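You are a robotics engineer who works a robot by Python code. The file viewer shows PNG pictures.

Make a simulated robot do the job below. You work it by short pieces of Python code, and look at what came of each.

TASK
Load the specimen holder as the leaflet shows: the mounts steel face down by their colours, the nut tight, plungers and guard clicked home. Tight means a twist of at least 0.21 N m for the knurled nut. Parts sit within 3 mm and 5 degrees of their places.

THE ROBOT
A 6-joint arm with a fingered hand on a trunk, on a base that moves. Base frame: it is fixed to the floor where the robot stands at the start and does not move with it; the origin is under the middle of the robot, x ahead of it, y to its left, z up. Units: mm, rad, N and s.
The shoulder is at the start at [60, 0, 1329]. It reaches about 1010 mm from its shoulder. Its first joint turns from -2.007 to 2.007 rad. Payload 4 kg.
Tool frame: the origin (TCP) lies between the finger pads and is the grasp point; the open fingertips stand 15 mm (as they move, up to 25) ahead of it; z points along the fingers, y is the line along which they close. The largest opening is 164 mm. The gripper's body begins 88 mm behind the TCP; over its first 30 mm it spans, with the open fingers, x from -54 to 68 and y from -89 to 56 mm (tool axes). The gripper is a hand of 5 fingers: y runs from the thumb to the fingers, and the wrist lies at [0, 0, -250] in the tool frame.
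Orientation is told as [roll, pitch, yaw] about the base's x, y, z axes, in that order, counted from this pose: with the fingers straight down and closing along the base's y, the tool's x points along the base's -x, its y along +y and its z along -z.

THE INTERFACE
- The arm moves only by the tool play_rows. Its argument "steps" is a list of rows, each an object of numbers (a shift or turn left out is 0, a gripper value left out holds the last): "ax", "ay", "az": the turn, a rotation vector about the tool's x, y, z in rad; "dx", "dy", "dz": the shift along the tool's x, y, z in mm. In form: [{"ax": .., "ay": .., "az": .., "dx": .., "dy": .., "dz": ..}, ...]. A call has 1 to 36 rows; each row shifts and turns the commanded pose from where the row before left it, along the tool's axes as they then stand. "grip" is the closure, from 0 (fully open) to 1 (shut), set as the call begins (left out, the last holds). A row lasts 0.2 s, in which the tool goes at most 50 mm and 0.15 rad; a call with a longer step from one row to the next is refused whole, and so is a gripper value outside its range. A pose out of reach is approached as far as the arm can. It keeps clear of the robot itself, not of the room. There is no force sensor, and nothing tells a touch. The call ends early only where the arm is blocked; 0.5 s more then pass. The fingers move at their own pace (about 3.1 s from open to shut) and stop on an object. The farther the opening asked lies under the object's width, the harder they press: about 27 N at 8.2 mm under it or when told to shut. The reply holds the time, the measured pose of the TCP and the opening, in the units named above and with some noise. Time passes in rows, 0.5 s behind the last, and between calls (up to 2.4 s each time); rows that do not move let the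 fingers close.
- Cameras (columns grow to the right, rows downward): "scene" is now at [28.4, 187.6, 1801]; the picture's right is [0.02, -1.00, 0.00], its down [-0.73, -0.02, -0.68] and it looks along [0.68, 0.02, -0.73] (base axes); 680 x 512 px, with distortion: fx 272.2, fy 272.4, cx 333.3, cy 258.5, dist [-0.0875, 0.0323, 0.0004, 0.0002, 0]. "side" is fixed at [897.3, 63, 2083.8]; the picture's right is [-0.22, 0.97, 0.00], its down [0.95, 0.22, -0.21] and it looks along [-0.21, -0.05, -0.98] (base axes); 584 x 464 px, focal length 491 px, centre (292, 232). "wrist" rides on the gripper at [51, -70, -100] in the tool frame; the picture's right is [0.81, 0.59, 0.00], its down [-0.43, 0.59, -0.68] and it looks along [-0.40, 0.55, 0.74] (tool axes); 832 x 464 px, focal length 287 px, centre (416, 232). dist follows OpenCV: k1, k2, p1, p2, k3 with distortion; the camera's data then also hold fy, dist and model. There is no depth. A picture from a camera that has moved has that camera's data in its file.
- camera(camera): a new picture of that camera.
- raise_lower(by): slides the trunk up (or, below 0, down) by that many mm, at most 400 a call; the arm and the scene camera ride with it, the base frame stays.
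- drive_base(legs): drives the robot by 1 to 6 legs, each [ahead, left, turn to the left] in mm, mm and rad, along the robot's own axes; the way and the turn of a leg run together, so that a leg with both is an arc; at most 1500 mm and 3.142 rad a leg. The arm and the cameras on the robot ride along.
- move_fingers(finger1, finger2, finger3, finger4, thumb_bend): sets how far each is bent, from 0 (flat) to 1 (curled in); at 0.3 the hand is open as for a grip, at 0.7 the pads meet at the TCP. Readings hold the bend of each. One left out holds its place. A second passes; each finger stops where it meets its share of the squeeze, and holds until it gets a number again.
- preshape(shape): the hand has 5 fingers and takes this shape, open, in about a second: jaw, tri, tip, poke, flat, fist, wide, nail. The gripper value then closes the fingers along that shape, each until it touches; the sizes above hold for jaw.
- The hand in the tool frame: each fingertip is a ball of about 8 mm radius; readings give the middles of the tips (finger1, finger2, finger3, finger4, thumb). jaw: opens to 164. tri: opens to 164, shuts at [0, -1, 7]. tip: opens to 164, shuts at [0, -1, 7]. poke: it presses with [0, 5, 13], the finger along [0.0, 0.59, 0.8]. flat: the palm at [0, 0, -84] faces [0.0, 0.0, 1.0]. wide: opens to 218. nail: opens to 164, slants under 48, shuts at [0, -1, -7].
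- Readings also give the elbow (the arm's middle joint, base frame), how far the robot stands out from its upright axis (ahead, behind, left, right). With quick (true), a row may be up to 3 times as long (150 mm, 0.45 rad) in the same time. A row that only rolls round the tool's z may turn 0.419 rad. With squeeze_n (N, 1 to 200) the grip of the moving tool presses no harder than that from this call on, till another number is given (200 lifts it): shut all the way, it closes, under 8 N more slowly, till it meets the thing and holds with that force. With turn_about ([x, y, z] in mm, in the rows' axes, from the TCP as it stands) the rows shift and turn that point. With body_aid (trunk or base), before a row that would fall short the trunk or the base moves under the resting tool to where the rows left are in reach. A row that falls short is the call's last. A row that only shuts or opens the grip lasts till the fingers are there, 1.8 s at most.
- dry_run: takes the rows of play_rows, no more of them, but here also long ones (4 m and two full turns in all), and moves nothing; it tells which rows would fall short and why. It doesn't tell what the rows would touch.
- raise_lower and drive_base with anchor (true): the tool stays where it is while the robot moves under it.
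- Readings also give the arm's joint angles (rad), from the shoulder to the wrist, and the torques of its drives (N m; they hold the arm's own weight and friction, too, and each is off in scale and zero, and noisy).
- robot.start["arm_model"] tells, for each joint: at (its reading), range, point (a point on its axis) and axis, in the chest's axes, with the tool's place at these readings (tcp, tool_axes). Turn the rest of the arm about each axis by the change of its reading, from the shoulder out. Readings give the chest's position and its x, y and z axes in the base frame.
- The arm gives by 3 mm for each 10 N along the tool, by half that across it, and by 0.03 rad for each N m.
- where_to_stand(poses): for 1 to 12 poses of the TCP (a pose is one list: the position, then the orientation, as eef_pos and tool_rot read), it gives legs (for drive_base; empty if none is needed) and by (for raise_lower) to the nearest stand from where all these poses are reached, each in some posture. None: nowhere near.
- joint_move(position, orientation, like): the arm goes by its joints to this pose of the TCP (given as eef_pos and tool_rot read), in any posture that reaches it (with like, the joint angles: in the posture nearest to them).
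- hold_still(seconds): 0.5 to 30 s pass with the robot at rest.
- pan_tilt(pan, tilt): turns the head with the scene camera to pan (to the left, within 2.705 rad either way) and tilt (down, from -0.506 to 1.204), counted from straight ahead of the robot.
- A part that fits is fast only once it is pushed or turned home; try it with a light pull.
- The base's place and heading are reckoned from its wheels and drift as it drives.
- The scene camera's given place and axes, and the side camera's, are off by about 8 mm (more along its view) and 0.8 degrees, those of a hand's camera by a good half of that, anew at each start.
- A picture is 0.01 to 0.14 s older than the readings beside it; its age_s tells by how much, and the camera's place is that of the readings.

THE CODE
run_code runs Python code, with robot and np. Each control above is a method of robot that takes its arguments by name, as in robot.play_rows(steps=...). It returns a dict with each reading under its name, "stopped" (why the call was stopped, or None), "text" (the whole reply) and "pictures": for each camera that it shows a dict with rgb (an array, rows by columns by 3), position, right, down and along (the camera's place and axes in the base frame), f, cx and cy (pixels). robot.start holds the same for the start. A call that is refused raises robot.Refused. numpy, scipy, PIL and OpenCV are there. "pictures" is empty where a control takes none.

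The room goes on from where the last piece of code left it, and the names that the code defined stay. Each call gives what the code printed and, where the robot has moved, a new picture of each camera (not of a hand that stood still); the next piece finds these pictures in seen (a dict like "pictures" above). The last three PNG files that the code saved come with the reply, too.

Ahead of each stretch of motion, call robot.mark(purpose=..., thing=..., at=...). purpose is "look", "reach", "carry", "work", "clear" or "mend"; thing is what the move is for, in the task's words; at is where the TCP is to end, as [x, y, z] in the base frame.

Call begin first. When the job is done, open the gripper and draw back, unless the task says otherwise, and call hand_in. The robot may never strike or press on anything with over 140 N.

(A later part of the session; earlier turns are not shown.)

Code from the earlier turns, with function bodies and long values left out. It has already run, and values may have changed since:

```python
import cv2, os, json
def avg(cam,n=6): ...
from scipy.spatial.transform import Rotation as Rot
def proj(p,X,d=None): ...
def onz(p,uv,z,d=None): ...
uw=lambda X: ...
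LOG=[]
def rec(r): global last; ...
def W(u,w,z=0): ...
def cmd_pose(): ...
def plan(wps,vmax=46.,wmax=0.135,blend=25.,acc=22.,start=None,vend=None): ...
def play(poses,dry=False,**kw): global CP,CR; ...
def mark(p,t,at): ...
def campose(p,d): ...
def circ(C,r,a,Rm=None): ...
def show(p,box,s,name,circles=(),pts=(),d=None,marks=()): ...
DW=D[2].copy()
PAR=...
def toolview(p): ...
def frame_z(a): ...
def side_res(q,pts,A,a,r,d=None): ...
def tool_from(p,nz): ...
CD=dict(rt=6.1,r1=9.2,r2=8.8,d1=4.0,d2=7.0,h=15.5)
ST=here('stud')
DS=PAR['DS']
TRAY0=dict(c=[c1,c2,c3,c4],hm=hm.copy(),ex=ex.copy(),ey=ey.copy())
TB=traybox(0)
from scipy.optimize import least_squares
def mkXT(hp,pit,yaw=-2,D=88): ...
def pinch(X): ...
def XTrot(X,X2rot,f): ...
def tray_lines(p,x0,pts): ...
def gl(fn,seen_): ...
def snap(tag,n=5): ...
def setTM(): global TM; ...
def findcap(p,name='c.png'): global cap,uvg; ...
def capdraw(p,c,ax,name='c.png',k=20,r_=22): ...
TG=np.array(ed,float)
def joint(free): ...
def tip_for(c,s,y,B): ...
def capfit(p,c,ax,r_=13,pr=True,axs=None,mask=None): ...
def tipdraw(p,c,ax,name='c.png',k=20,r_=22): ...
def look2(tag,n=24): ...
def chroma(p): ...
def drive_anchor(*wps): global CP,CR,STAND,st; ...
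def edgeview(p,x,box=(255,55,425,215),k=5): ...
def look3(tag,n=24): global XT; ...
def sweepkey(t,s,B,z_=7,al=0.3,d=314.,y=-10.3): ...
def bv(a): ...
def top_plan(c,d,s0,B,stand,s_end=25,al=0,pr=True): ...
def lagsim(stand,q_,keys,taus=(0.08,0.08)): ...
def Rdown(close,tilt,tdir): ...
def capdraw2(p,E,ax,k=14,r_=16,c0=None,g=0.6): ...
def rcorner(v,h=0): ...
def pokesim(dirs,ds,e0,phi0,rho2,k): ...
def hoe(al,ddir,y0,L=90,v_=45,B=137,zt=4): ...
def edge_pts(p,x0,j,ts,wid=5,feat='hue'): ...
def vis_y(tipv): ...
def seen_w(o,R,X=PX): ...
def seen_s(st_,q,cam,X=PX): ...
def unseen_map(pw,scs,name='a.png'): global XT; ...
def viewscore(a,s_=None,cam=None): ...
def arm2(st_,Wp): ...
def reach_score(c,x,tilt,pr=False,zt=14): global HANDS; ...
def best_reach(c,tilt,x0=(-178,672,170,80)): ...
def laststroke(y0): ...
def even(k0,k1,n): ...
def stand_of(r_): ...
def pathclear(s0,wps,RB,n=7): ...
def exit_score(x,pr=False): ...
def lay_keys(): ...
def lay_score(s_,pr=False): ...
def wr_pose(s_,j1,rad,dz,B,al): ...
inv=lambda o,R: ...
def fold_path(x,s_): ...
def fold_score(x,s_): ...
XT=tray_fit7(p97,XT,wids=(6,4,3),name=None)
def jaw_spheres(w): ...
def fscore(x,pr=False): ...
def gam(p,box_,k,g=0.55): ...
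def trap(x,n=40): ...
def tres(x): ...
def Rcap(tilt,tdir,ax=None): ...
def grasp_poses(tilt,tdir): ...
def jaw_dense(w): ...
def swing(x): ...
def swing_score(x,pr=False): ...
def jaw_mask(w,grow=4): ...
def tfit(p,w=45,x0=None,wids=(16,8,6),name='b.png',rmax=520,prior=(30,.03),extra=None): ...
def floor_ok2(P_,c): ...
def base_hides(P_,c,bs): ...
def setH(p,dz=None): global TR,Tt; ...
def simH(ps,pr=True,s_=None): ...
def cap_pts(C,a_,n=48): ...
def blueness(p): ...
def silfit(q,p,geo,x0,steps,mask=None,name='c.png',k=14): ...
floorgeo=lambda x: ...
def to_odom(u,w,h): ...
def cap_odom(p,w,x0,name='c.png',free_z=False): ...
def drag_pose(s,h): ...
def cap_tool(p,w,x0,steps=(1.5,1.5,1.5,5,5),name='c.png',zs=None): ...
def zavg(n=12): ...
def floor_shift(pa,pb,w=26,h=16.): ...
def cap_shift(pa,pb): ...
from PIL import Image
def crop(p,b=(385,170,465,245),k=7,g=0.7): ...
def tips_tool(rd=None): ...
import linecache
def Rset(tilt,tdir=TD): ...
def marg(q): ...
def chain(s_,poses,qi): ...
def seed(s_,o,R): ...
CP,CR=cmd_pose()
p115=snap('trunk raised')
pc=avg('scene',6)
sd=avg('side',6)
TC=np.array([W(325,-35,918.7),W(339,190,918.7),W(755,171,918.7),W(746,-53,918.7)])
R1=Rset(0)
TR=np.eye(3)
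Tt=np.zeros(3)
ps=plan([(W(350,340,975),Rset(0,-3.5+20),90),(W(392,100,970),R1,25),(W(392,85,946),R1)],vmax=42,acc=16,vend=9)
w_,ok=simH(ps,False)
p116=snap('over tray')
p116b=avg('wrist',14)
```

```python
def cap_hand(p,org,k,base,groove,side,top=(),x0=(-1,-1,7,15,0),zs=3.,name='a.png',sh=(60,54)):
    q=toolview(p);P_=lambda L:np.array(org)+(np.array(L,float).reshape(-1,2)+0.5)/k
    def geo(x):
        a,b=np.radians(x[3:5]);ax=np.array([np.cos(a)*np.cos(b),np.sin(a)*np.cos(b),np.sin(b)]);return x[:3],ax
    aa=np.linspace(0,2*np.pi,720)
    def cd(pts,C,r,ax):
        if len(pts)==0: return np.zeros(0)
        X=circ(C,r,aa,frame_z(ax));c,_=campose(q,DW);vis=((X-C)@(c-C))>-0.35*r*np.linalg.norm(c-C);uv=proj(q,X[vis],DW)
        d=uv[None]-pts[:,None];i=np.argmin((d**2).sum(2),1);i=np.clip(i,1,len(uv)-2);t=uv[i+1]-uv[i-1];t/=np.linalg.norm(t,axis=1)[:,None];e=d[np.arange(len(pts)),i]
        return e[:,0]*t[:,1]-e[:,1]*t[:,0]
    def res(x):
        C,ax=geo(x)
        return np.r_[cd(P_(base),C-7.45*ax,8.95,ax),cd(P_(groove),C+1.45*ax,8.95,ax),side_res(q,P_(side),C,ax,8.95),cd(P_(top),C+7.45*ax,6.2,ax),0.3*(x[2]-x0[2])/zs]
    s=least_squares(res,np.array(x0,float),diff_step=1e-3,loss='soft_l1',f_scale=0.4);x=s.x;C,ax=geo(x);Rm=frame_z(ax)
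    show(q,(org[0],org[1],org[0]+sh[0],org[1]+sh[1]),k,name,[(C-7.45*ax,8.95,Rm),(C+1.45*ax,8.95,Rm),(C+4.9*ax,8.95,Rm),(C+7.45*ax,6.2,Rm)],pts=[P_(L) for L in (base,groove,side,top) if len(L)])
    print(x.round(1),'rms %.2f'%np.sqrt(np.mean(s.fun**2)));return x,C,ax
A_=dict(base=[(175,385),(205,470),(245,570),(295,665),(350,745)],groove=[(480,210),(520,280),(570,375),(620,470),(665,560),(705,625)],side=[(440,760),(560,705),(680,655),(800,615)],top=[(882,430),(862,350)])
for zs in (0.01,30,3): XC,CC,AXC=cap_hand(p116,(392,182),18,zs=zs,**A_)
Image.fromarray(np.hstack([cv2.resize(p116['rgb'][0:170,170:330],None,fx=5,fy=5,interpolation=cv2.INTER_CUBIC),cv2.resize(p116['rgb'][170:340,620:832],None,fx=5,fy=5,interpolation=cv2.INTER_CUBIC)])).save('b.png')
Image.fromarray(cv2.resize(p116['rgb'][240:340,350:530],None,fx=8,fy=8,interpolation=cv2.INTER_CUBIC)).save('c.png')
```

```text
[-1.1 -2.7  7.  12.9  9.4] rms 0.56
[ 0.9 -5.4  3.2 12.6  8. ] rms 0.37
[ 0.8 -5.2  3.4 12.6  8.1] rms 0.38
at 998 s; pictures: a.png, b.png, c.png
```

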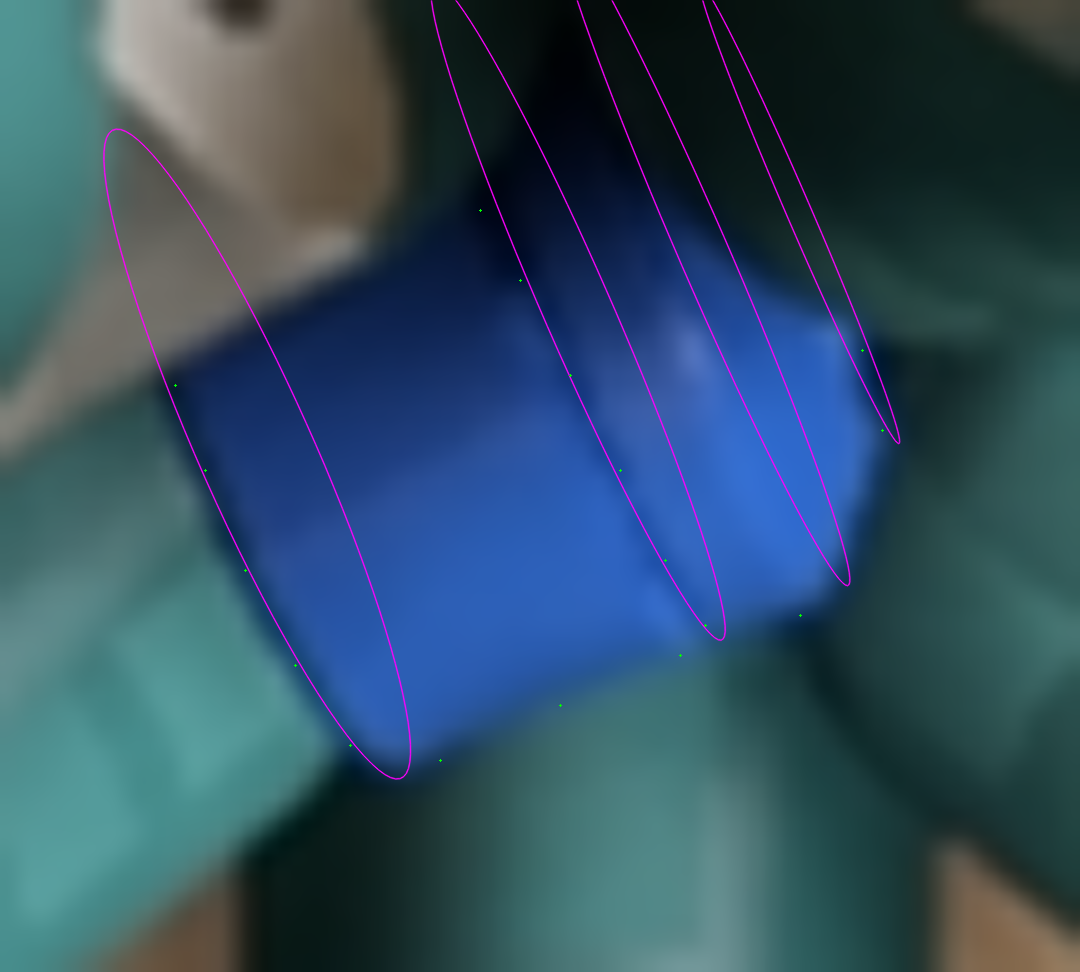

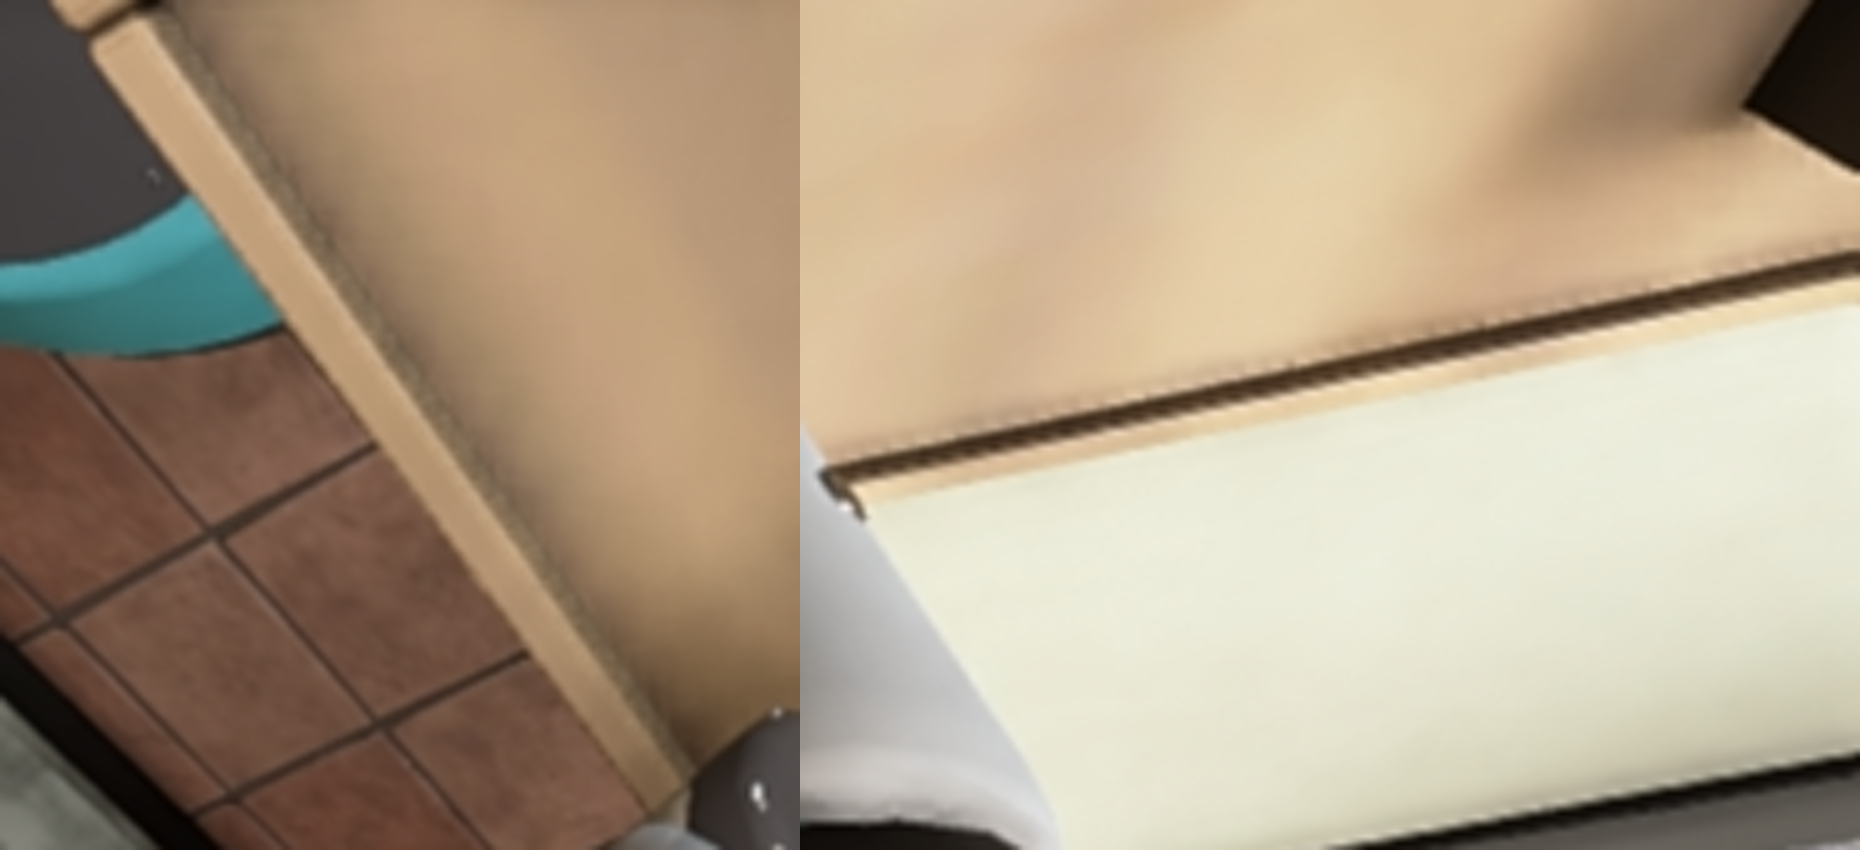

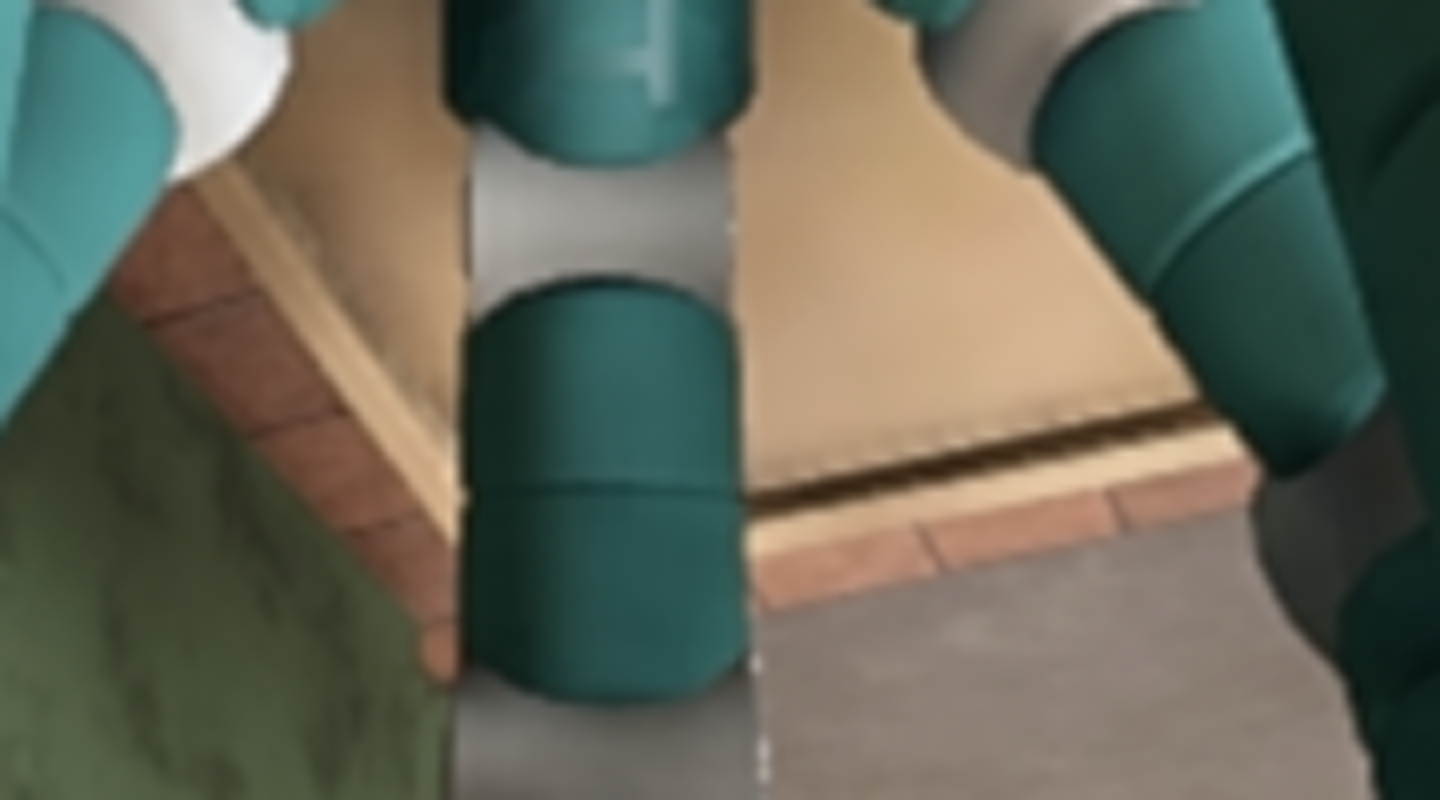

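```python
pb=lambda L,o,k:np.array(o)+(np.array(L,float)+0.5)/k
rear=np.vstack([pb([(92,45),(285,322),(378,442),(530,655),(645,812)],(170,0),5),pb([(195,190),(350,410),(450,550)],(350,240),8)])
right=np.vstack([pb([(70,508),(600,398),(1055,303)],(620,170),5),pb([(760,560),(1240,455)],(350,240),8)])
notch=pb([(85,38)],(170,0),5)[0]
for z_ in (916.7,918.7,920.7):
    A=np.array([uw(onz(p116,u_,z_,DW)) for u_ in rear]);B=np.array([uw(onz(p116,u_,z_,DW)) for u_ in right]);N=uw(onz(p116,notch,z_,DW))
    a=np.polyfit(A[:,1],A[:,0],1);b=np.polyfit(B[:,0],B[:,1],1)
    wc=np.polyval(b,340.);uc=np.polyval(a,wc)
    print(z_,'rear u at w=85',np.polyval(a,85).round(1),'dir',np.degrees(-np.arctan(a[0])).round(1),np.std(A[:,0]-np.polyval(a,A[:,1])).round(2),'right dir',np.degrees(np.arctan(b[0])).round(1),'corner',round(uc,1),round(wc,1),'notch',N.round(1),'dist',np.hypot(N[0]-uc,N[1]-wc).round(1))
print(uw(tool_from(p116,np.zeros(6))[0]),uw(CP),uw(np.array(last['eef_pos'])))
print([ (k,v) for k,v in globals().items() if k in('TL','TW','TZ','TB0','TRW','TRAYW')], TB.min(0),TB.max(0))
```

```text
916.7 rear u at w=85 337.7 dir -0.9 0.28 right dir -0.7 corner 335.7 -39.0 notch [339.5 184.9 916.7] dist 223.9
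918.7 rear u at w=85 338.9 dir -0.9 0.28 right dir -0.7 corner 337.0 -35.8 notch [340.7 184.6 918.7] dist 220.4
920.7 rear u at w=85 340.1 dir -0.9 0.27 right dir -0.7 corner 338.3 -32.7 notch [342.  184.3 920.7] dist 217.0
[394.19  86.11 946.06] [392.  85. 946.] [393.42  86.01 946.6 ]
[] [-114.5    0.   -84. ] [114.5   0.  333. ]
at 998 s; pictures: none, as the robot has not moved
```

```python
ks=[k for k in linecache.cache if k.startswith('code')]
print(len(ks))
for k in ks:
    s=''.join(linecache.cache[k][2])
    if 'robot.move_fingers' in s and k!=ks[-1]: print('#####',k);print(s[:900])
print([ (l['time_s'],l.get('shape'),l.get('bend')) for l in LOG if l.get('shape') not in('jaw','tri',None)][:40])
for i,l in enumerate(LOG):
    if l.get('shape')=='tri' and 12<l['grip_width']<19.5 and 255<l['time_s']<420: print(i,l['time_s'],l['grip_width'],l['fingertips'],l['bend'])
```

```text
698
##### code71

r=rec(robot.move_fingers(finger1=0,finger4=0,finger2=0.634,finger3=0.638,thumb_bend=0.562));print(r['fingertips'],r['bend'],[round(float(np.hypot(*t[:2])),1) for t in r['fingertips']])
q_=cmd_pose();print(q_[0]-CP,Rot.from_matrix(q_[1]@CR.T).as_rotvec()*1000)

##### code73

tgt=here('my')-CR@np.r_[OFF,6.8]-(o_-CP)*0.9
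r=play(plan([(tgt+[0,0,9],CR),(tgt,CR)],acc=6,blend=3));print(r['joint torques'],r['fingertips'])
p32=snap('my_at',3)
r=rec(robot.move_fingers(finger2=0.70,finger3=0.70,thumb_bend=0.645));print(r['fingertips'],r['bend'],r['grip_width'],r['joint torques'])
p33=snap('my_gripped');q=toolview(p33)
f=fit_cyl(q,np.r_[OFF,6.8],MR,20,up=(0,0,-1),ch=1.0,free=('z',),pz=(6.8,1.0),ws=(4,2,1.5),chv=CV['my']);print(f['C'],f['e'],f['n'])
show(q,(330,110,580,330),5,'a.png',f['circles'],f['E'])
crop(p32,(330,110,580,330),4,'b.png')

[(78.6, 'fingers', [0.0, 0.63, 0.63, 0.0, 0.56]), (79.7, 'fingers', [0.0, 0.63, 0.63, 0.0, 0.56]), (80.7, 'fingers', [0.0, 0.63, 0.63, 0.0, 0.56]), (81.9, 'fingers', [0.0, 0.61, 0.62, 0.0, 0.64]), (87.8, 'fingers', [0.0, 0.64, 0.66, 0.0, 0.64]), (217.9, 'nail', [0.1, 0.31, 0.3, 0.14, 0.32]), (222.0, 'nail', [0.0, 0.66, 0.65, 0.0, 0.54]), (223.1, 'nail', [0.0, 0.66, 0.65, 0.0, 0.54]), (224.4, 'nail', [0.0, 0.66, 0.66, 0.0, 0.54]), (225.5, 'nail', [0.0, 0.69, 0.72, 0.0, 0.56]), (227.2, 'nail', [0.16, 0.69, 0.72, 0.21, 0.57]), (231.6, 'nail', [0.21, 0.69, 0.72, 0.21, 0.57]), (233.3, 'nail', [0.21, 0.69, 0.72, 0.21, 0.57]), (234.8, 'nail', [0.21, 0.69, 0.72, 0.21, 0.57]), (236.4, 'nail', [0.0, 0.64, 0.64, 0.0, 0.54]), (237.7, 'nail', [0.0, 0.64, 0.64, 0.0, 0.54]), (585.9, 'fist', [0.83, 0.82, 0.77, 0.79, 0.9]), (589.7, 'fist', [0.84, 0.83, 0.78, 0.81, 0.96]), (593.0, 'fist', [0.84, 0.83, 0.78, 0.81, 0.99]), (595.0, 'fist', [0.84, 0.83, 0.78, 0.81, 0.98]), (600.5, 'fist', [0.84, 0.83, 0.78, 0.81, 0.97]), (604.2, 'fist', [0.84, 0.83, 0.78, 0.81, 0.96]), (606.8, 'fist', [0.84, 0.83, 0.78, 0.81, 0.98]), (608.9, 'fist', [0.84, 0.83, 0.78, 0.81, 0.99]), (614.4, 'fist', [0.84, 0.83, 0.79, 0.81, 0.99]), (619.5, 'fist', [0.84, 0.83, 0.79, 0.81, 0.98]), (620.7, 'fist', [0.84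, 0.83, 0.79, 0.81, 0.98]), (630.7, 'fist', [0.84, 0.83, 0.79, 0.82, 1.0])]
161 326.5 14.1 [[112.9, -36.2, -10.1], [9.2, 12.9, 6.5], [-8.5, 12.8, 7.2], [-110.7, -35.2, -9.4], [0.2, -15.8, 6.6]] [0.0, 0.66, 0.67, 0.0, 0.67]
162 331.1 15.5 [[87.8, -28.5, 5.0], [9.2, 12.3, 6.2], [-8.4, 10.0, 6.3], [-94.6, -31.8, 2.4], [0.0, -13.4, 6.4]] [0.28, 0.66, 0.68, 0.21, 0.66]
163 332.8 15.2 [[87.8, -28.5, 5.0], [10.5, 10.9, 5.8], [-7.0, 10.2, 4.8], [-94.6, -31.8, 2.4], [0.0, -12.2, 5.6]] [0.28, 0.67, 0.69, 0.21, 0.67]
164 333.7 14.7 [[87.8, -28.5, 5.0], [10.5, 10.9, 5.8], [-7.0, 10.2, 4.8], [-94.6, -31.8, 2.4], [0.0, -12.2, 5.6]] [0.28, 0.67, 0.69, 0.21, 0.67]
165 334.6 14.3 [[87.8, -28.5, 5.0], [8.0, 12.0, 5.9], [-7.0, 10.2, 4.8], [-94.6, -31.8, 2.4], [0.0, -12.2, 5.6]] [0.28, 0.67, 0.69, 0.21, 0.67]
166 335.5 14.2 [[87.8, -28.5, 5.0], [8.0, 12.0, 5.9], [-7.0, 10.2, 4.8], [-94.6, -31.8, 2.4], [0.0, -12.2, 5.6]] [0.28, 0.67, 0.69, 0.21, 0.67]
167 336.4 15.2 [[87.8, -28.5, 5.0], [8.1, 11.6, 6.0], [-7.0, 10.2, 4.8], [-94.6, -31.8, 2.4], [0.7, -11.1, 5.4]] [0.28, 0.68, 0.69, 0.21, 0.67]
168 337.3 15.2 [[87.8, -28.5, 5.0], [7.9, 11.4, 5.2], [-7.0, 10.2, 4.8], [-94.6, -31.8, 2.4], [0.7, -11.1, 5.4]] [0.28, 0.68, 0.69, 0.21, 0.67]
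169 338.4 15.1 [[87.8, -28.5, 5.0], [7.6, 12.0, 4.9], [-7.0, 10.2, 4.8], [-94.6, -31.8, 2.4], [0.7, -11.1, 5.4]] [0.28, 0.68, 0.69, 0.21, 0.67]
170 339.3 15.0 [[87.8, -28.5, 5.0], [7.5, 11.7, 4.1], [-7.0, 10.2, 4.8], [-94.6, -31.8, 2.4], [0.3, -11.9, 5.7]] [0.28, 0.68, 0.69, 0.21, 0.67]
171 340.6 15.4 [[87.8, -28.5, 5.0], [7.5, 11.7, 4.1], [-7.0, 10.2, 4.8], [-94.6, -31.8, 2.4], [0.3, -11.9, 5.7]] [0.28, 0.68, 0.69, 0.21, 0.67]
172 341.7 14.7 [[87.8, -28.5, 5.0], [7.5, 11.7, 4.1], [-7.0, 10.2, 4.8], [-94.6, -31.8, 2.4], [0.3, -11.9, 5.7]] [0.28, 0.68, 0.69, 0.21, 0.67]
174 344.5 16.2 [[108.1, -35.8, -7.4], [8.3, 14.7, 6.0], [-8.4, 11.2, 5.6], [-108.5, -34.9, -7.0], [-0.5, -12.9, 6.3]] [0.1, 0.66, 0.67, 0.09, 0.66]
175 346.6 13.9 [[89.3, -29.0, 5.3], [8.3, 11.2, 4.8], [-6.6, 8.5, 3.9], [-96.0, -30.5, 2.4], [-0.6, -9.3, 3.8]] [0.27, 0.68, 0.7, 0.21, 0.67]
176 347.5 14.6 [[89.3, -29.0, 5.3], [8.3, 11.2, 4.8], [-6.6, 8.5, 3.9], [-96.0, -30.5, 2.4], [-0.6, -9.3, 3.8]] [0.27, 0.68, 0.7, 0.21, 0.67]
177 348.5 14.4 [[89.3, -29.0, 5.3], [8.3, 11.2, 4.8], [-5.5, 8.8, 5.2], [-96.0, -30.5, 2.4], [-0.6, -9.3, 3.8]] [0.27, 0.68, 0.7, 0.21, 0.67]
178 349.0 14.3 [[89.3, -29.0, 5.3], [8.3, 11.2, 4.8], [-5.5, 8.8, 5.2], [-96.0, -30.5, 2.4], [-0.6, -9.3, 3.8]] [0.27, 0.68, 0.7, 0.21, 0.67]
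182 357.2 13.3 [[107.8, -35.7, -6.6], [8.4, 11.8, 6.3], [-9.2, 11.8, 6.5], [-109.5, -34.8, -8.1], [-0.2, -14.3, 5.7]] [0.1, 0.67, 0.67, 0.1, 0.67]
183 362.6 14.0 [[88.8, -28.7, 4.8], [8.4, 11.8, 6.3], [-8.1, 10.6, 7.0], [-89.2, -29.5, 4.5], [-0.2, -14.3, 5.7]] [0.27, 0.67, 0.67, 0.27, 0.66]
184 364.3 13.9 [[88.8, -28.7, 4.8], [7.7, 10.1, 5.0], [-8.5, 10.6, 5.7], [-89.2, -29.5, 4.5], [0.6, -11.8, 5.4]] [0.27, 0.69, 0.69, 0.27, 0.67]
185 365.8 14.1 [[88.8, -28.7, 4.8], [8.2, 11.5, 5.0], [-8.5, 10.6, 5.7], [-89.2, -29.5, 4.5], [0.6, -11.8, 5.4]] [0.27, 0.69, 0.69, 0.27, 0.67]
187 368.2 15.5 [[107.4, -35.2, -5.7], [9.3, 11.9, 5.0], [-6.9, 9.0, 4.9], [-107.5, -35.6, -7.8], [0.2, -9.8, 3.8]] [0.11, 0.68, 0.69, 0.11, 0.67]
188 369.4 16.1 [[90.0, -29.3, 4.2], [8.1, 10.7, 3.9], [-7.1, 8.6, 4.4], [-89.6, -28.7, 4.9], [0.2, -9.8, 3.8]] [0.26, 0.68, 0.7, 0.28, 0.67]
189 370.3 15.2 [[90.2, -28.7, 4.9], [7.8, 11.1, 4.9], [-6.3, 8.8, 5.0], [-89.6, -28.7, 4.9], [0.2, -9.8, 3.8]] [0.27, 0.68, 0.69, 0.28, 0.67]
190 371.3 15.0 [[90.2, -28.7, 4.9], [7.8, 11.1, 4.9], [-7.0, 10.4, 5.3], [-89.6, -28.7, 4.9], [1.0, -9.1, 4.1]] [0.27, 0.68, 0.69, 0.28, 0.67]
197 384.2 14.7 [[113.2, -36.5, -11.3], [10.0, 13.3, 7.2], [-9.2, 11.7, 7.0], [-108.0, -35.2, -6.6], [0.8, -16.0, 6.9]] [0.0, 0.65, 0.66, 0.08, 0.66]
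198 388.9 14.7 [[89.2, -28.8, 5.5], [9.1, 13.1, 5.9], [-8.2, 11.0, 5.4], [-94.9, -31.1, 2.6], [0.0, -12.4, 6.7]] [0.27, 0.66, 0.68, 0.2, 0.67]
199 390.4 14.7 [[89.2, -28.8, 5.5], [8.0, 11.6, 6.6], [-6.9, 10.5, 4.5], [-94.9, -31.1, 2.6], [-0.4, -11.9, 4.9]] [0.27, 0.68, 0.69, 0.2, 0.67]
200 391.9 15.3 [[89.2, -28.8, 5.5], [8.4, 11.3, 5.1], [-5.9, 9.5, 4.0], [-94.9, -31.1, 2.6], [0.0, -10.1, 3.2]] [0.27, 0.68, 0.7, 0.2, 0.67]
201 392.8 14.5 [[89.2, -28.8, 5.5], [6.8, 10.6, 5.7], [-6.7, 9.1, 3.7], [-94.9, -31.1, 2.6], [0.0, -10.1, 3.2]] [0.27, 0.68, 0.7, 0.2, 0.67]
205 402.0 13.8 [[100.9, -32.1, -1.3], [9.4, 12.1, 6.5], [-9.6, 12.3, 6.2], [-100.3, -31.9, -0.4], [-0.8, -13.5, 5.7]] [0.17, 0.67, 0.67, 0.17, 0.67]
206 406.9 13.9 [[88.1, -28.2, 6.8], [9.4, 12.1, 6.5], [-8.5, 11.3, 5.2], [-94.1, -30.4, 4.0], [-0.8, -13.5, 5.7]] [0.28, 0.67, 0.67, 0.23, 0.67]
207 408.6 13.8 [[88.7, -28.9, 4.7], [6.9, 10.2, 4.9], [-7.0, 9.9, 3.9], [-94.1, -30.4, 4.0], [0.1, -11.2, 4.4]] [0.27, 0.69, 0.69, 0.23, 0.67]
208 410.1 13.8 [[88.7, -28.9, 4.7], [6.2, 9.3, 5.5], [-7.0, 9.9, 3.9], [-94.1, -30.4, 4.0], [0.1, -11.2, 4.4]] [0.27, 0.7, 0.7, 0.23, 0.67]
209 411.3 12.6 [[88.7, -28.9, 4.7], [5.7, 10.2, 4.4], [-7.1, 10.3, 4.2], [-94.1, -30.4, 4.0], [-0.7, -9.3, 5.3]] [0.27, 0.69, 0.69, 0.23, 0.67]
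at 998 s; pictures: none, as the robot has not moved
```

```python
ZF=911.3
mark('carry','guard cap',W(392,85,927))
r=rec(robot.move_fingers(finger4=0));print(r['time_s'],r['fingertips'],r['bend'],r['shape'])
c_,R_=cmd_pose();print(c_-CP,Rot.from_matrix(R_@CR.T).as_rotvec()*1000)
p117=snap('finger4 open',10)
Image.fromarray(np.hstack([crop(p116),crop(p117)])).save('cmp.png')
```

```text
999.7 [[12.6, -4.1, 6.2], [8.3, 10.7, 6.5], [-8.9, 12.6, 7.9], [-23.6, -8.2, 11.2], [0.0, -16.0, 7.0]] [0.67, 0.67, 0.66, 0.6, 0.67] fingers
[-0.14  0.31  0.16] [-0.07 -0.03 -0.6 ]
finger4 open 349 cam in cmd [  52.38  -70.52 -101.1 ] rot [-0.13 -2.97  0.24]
at 1000 s; pictures: scene, wrist, side, cmp.png
```

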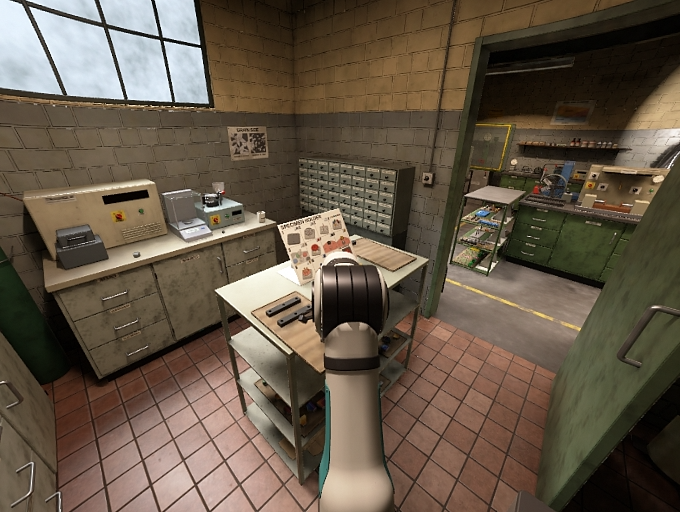

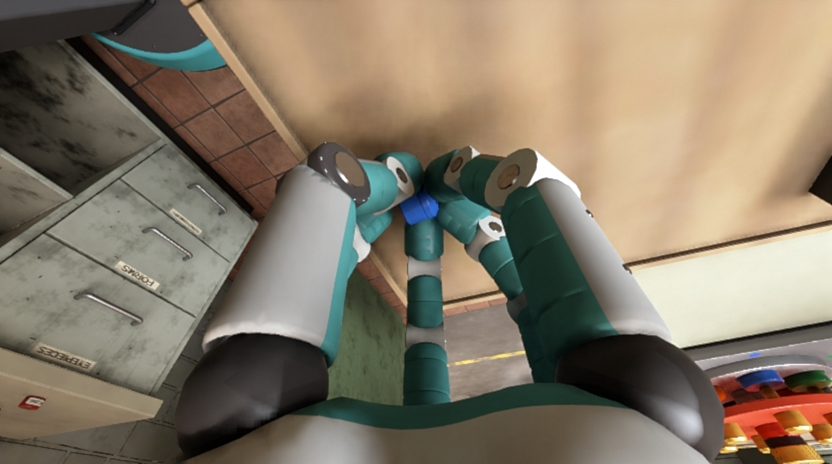

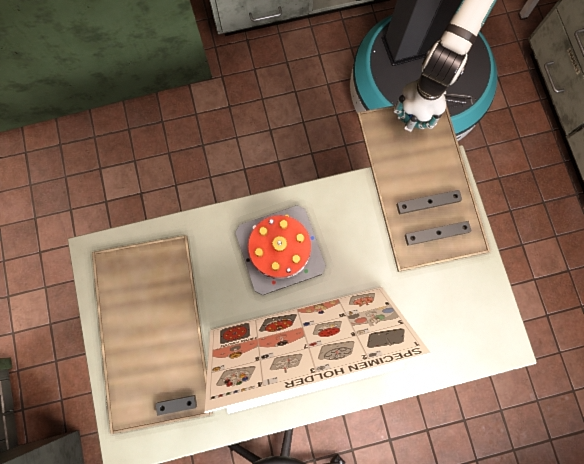

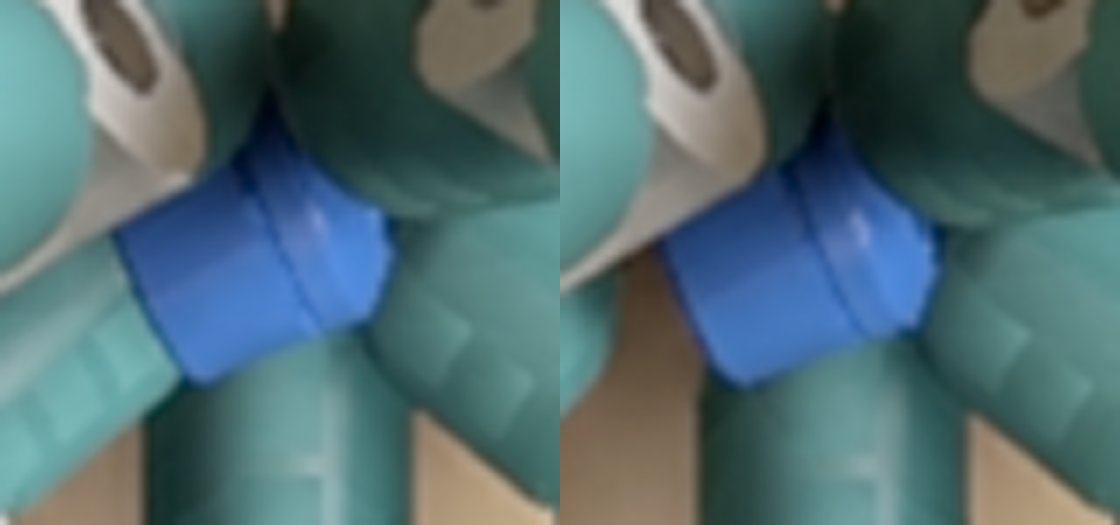

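```python
r=robot.camera(camera='wrist');print({k:r.get(k) for k in('time_s','fingertips','bend','shape')});print(r['text'][:600])
Image.fromarray(r['pictures']['wrist']['rgb']).save('w.png')
```

```text
{'time_s': None, 'fingertips': None, 'bend': None, 'shape': None}
taken
at 1000 s; pictures: w.png
```

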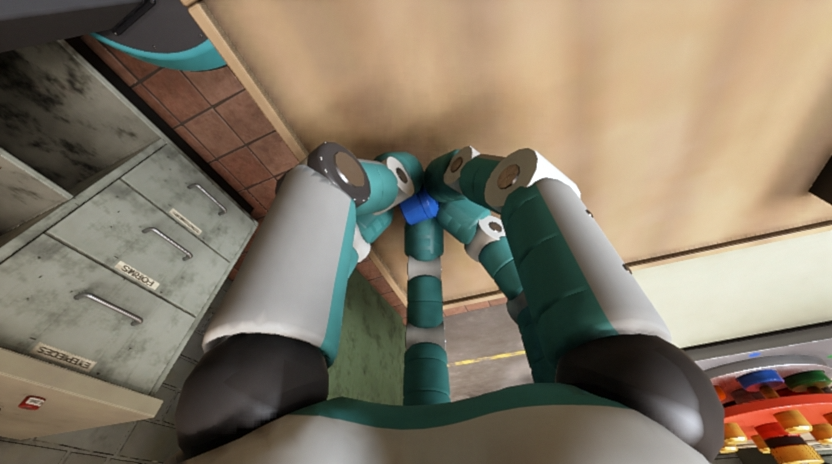

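```python
r=rec(robot.hold_still(seconds=2.5));print(r['time_s'],r['fingertips'],r['bend'],r['shape'])
p118=snap('finger4 opening',6)
Image.fromarray(np.hstack([crop(p117),crop(p118)])).save('cmp.png')
```

```text
1002.2 [[12.6, -4.1, 6.2], [8.3, 10.7, 6.5], [-8.9, 12.6, 7.9], [-25.9, -9.5, 11.9], [0.0, -16.0, 7.0]] [0.67, 0.67, 0.66, 0.59, 0.66] fingers
finger4 opening 350 cam in cmd [  52.38  -70.52 -101.2 ] rot [-0.13 -2.97  0.24]
at 1002 s; pictures: scene, wrist, side, cmp.png
```

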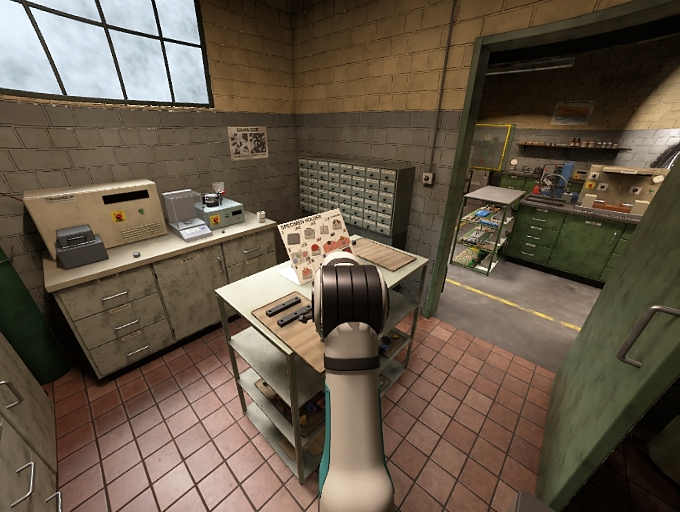

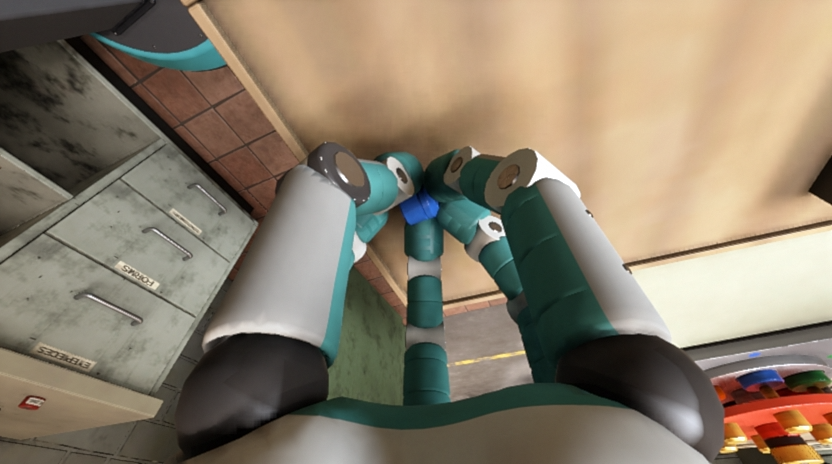

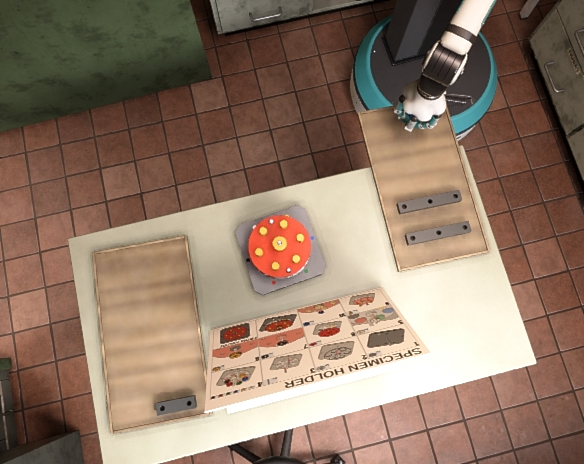

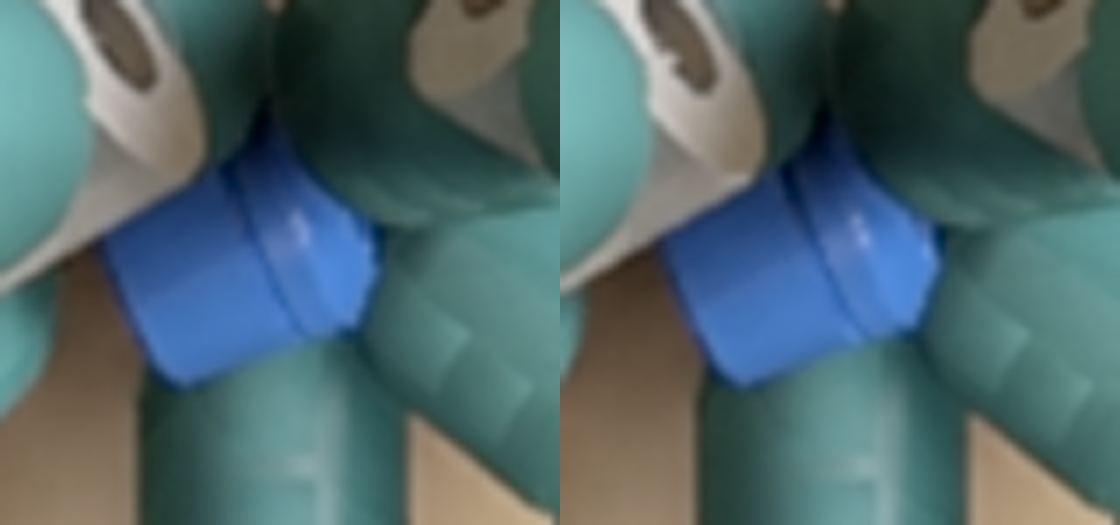

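```python
r=rec(robot.move_fingers(finger4=0));print(r['time_s'],r['fingertips'],r['bend'],r['shape'])
p119=snap('finger4 opening',8)
Image.fromarray(np.hstack([crop(p118),crop(p119)])).save('cmp.png')
```

```text
1003.4 [[12.6, -4.1, 6.2], [7.1, 11.0, 6.4], [-10.2, 13.3, 7.8], [-37.2, -12.2, 14.2], [0.0, -16.0, 7.0]] [0.68, 0.67, 0.65, 0.53, 0.66] fingers
finger4 opening 351 cam in cmd [  52.38  -70.52 -101.2 ] rot [-0.13 -2.97  0.24]
at 1003 s; pictures: scene, wrist, side, cmp.png
```

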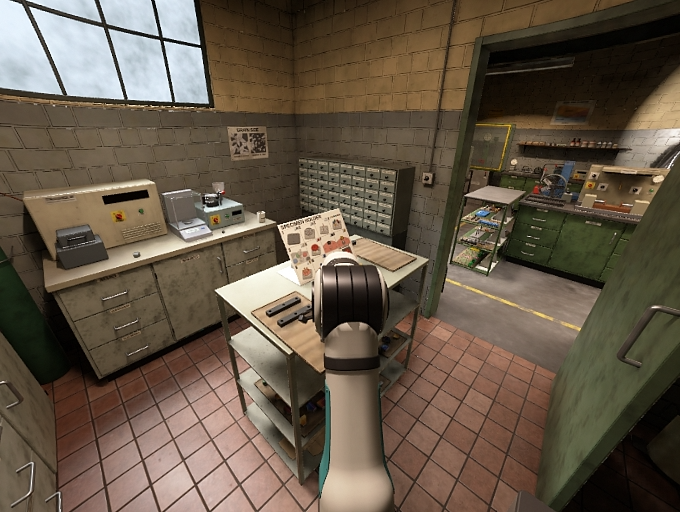

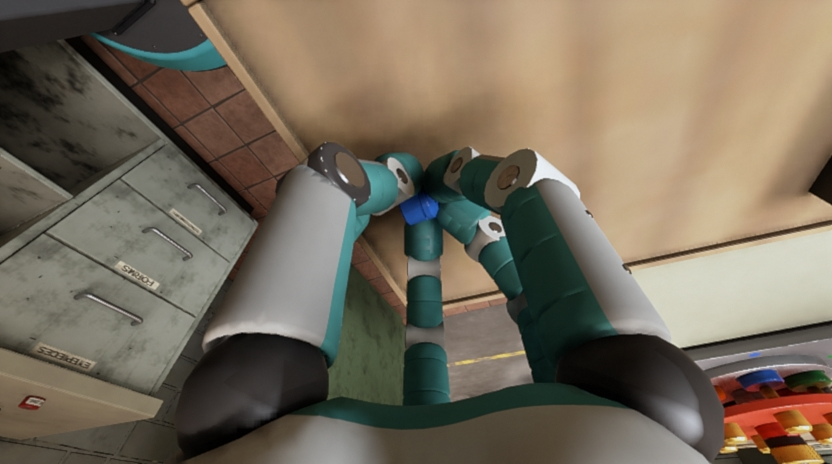

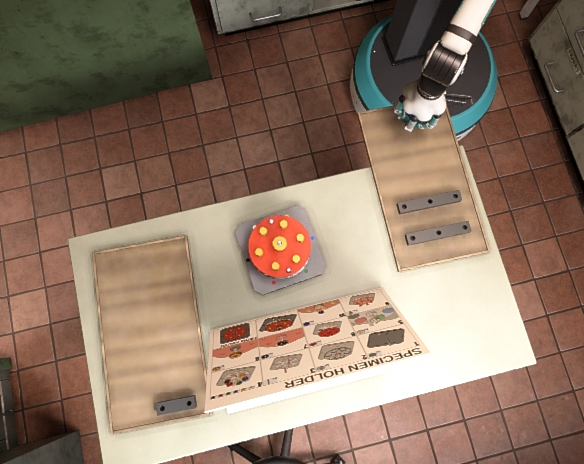

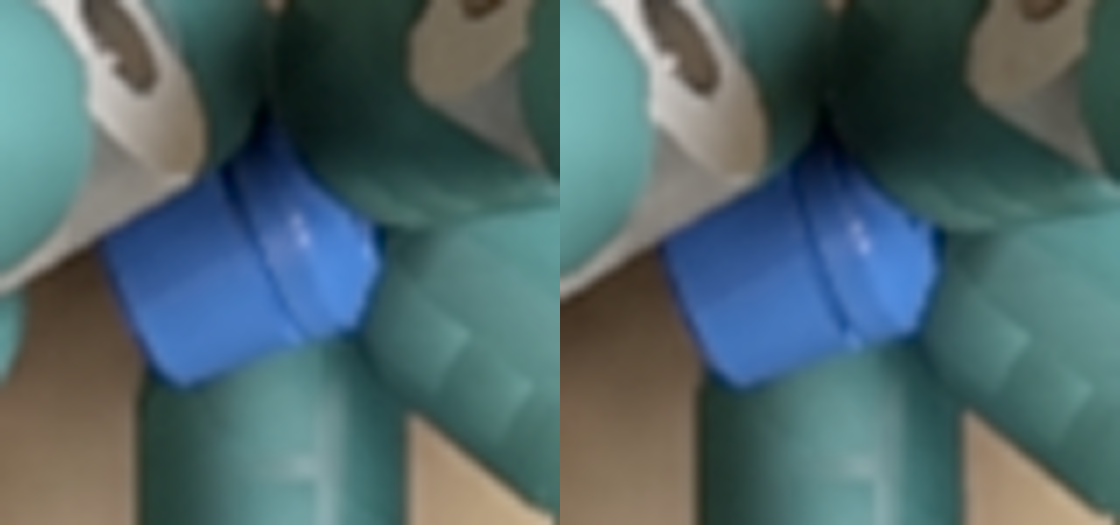

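```python
for i in range(3):
    r=rec(robot.move_fingers(finger4=0));print(r['time_s'],r['fingertips'],r['bend'])
    if r['bend'][3]<0.34: break
p120=snap('finger4 clear',12)
Image.fromarray(np.hstack([crop(p119),crop(p120)])).save('cmp.png')
Image.fromarray(crop(p120,(392,182,452,236),18,0.9)).save('a.png')
```

```text
1004.6 [[12.6, -4.1, 6.2], [7.1, 11.0, 6.4], [-10.2, 13.3, 7.8], [-49.0, -16.2, 14.7], [0.0, -16.0, 7.0]] [0.68, 0.67, 0.65, 0.47, 0.66]
1005.8 [[12.6, -4.1, 6.2], [7.1, 11.0, 6.4], [-10.2, 13.3, 7.8], [-61.0, -20.7, 15.2], [-0.1, -14.9, 7.0]] [0.68, 0.67, 0.65, 0.41, 0.66]
1006.9 [[12.6, -4.1, 6.2], [7.1, 11.0, 6.4], [-10.2, 13.3, 7.8], [-72.6, -23.2, 12.3], [-0.1, -14.9, 7.0]] [0.68, 0.67, 0.65, 0.36, 0.66]
finger4 clear 352 cam in cmd [  52.38  -70.52 -101.2 ] rot [-0.1  -2.95  0.24]
at 1007 s; pictures: scene, wrist, side, cmp.png, a.png
```

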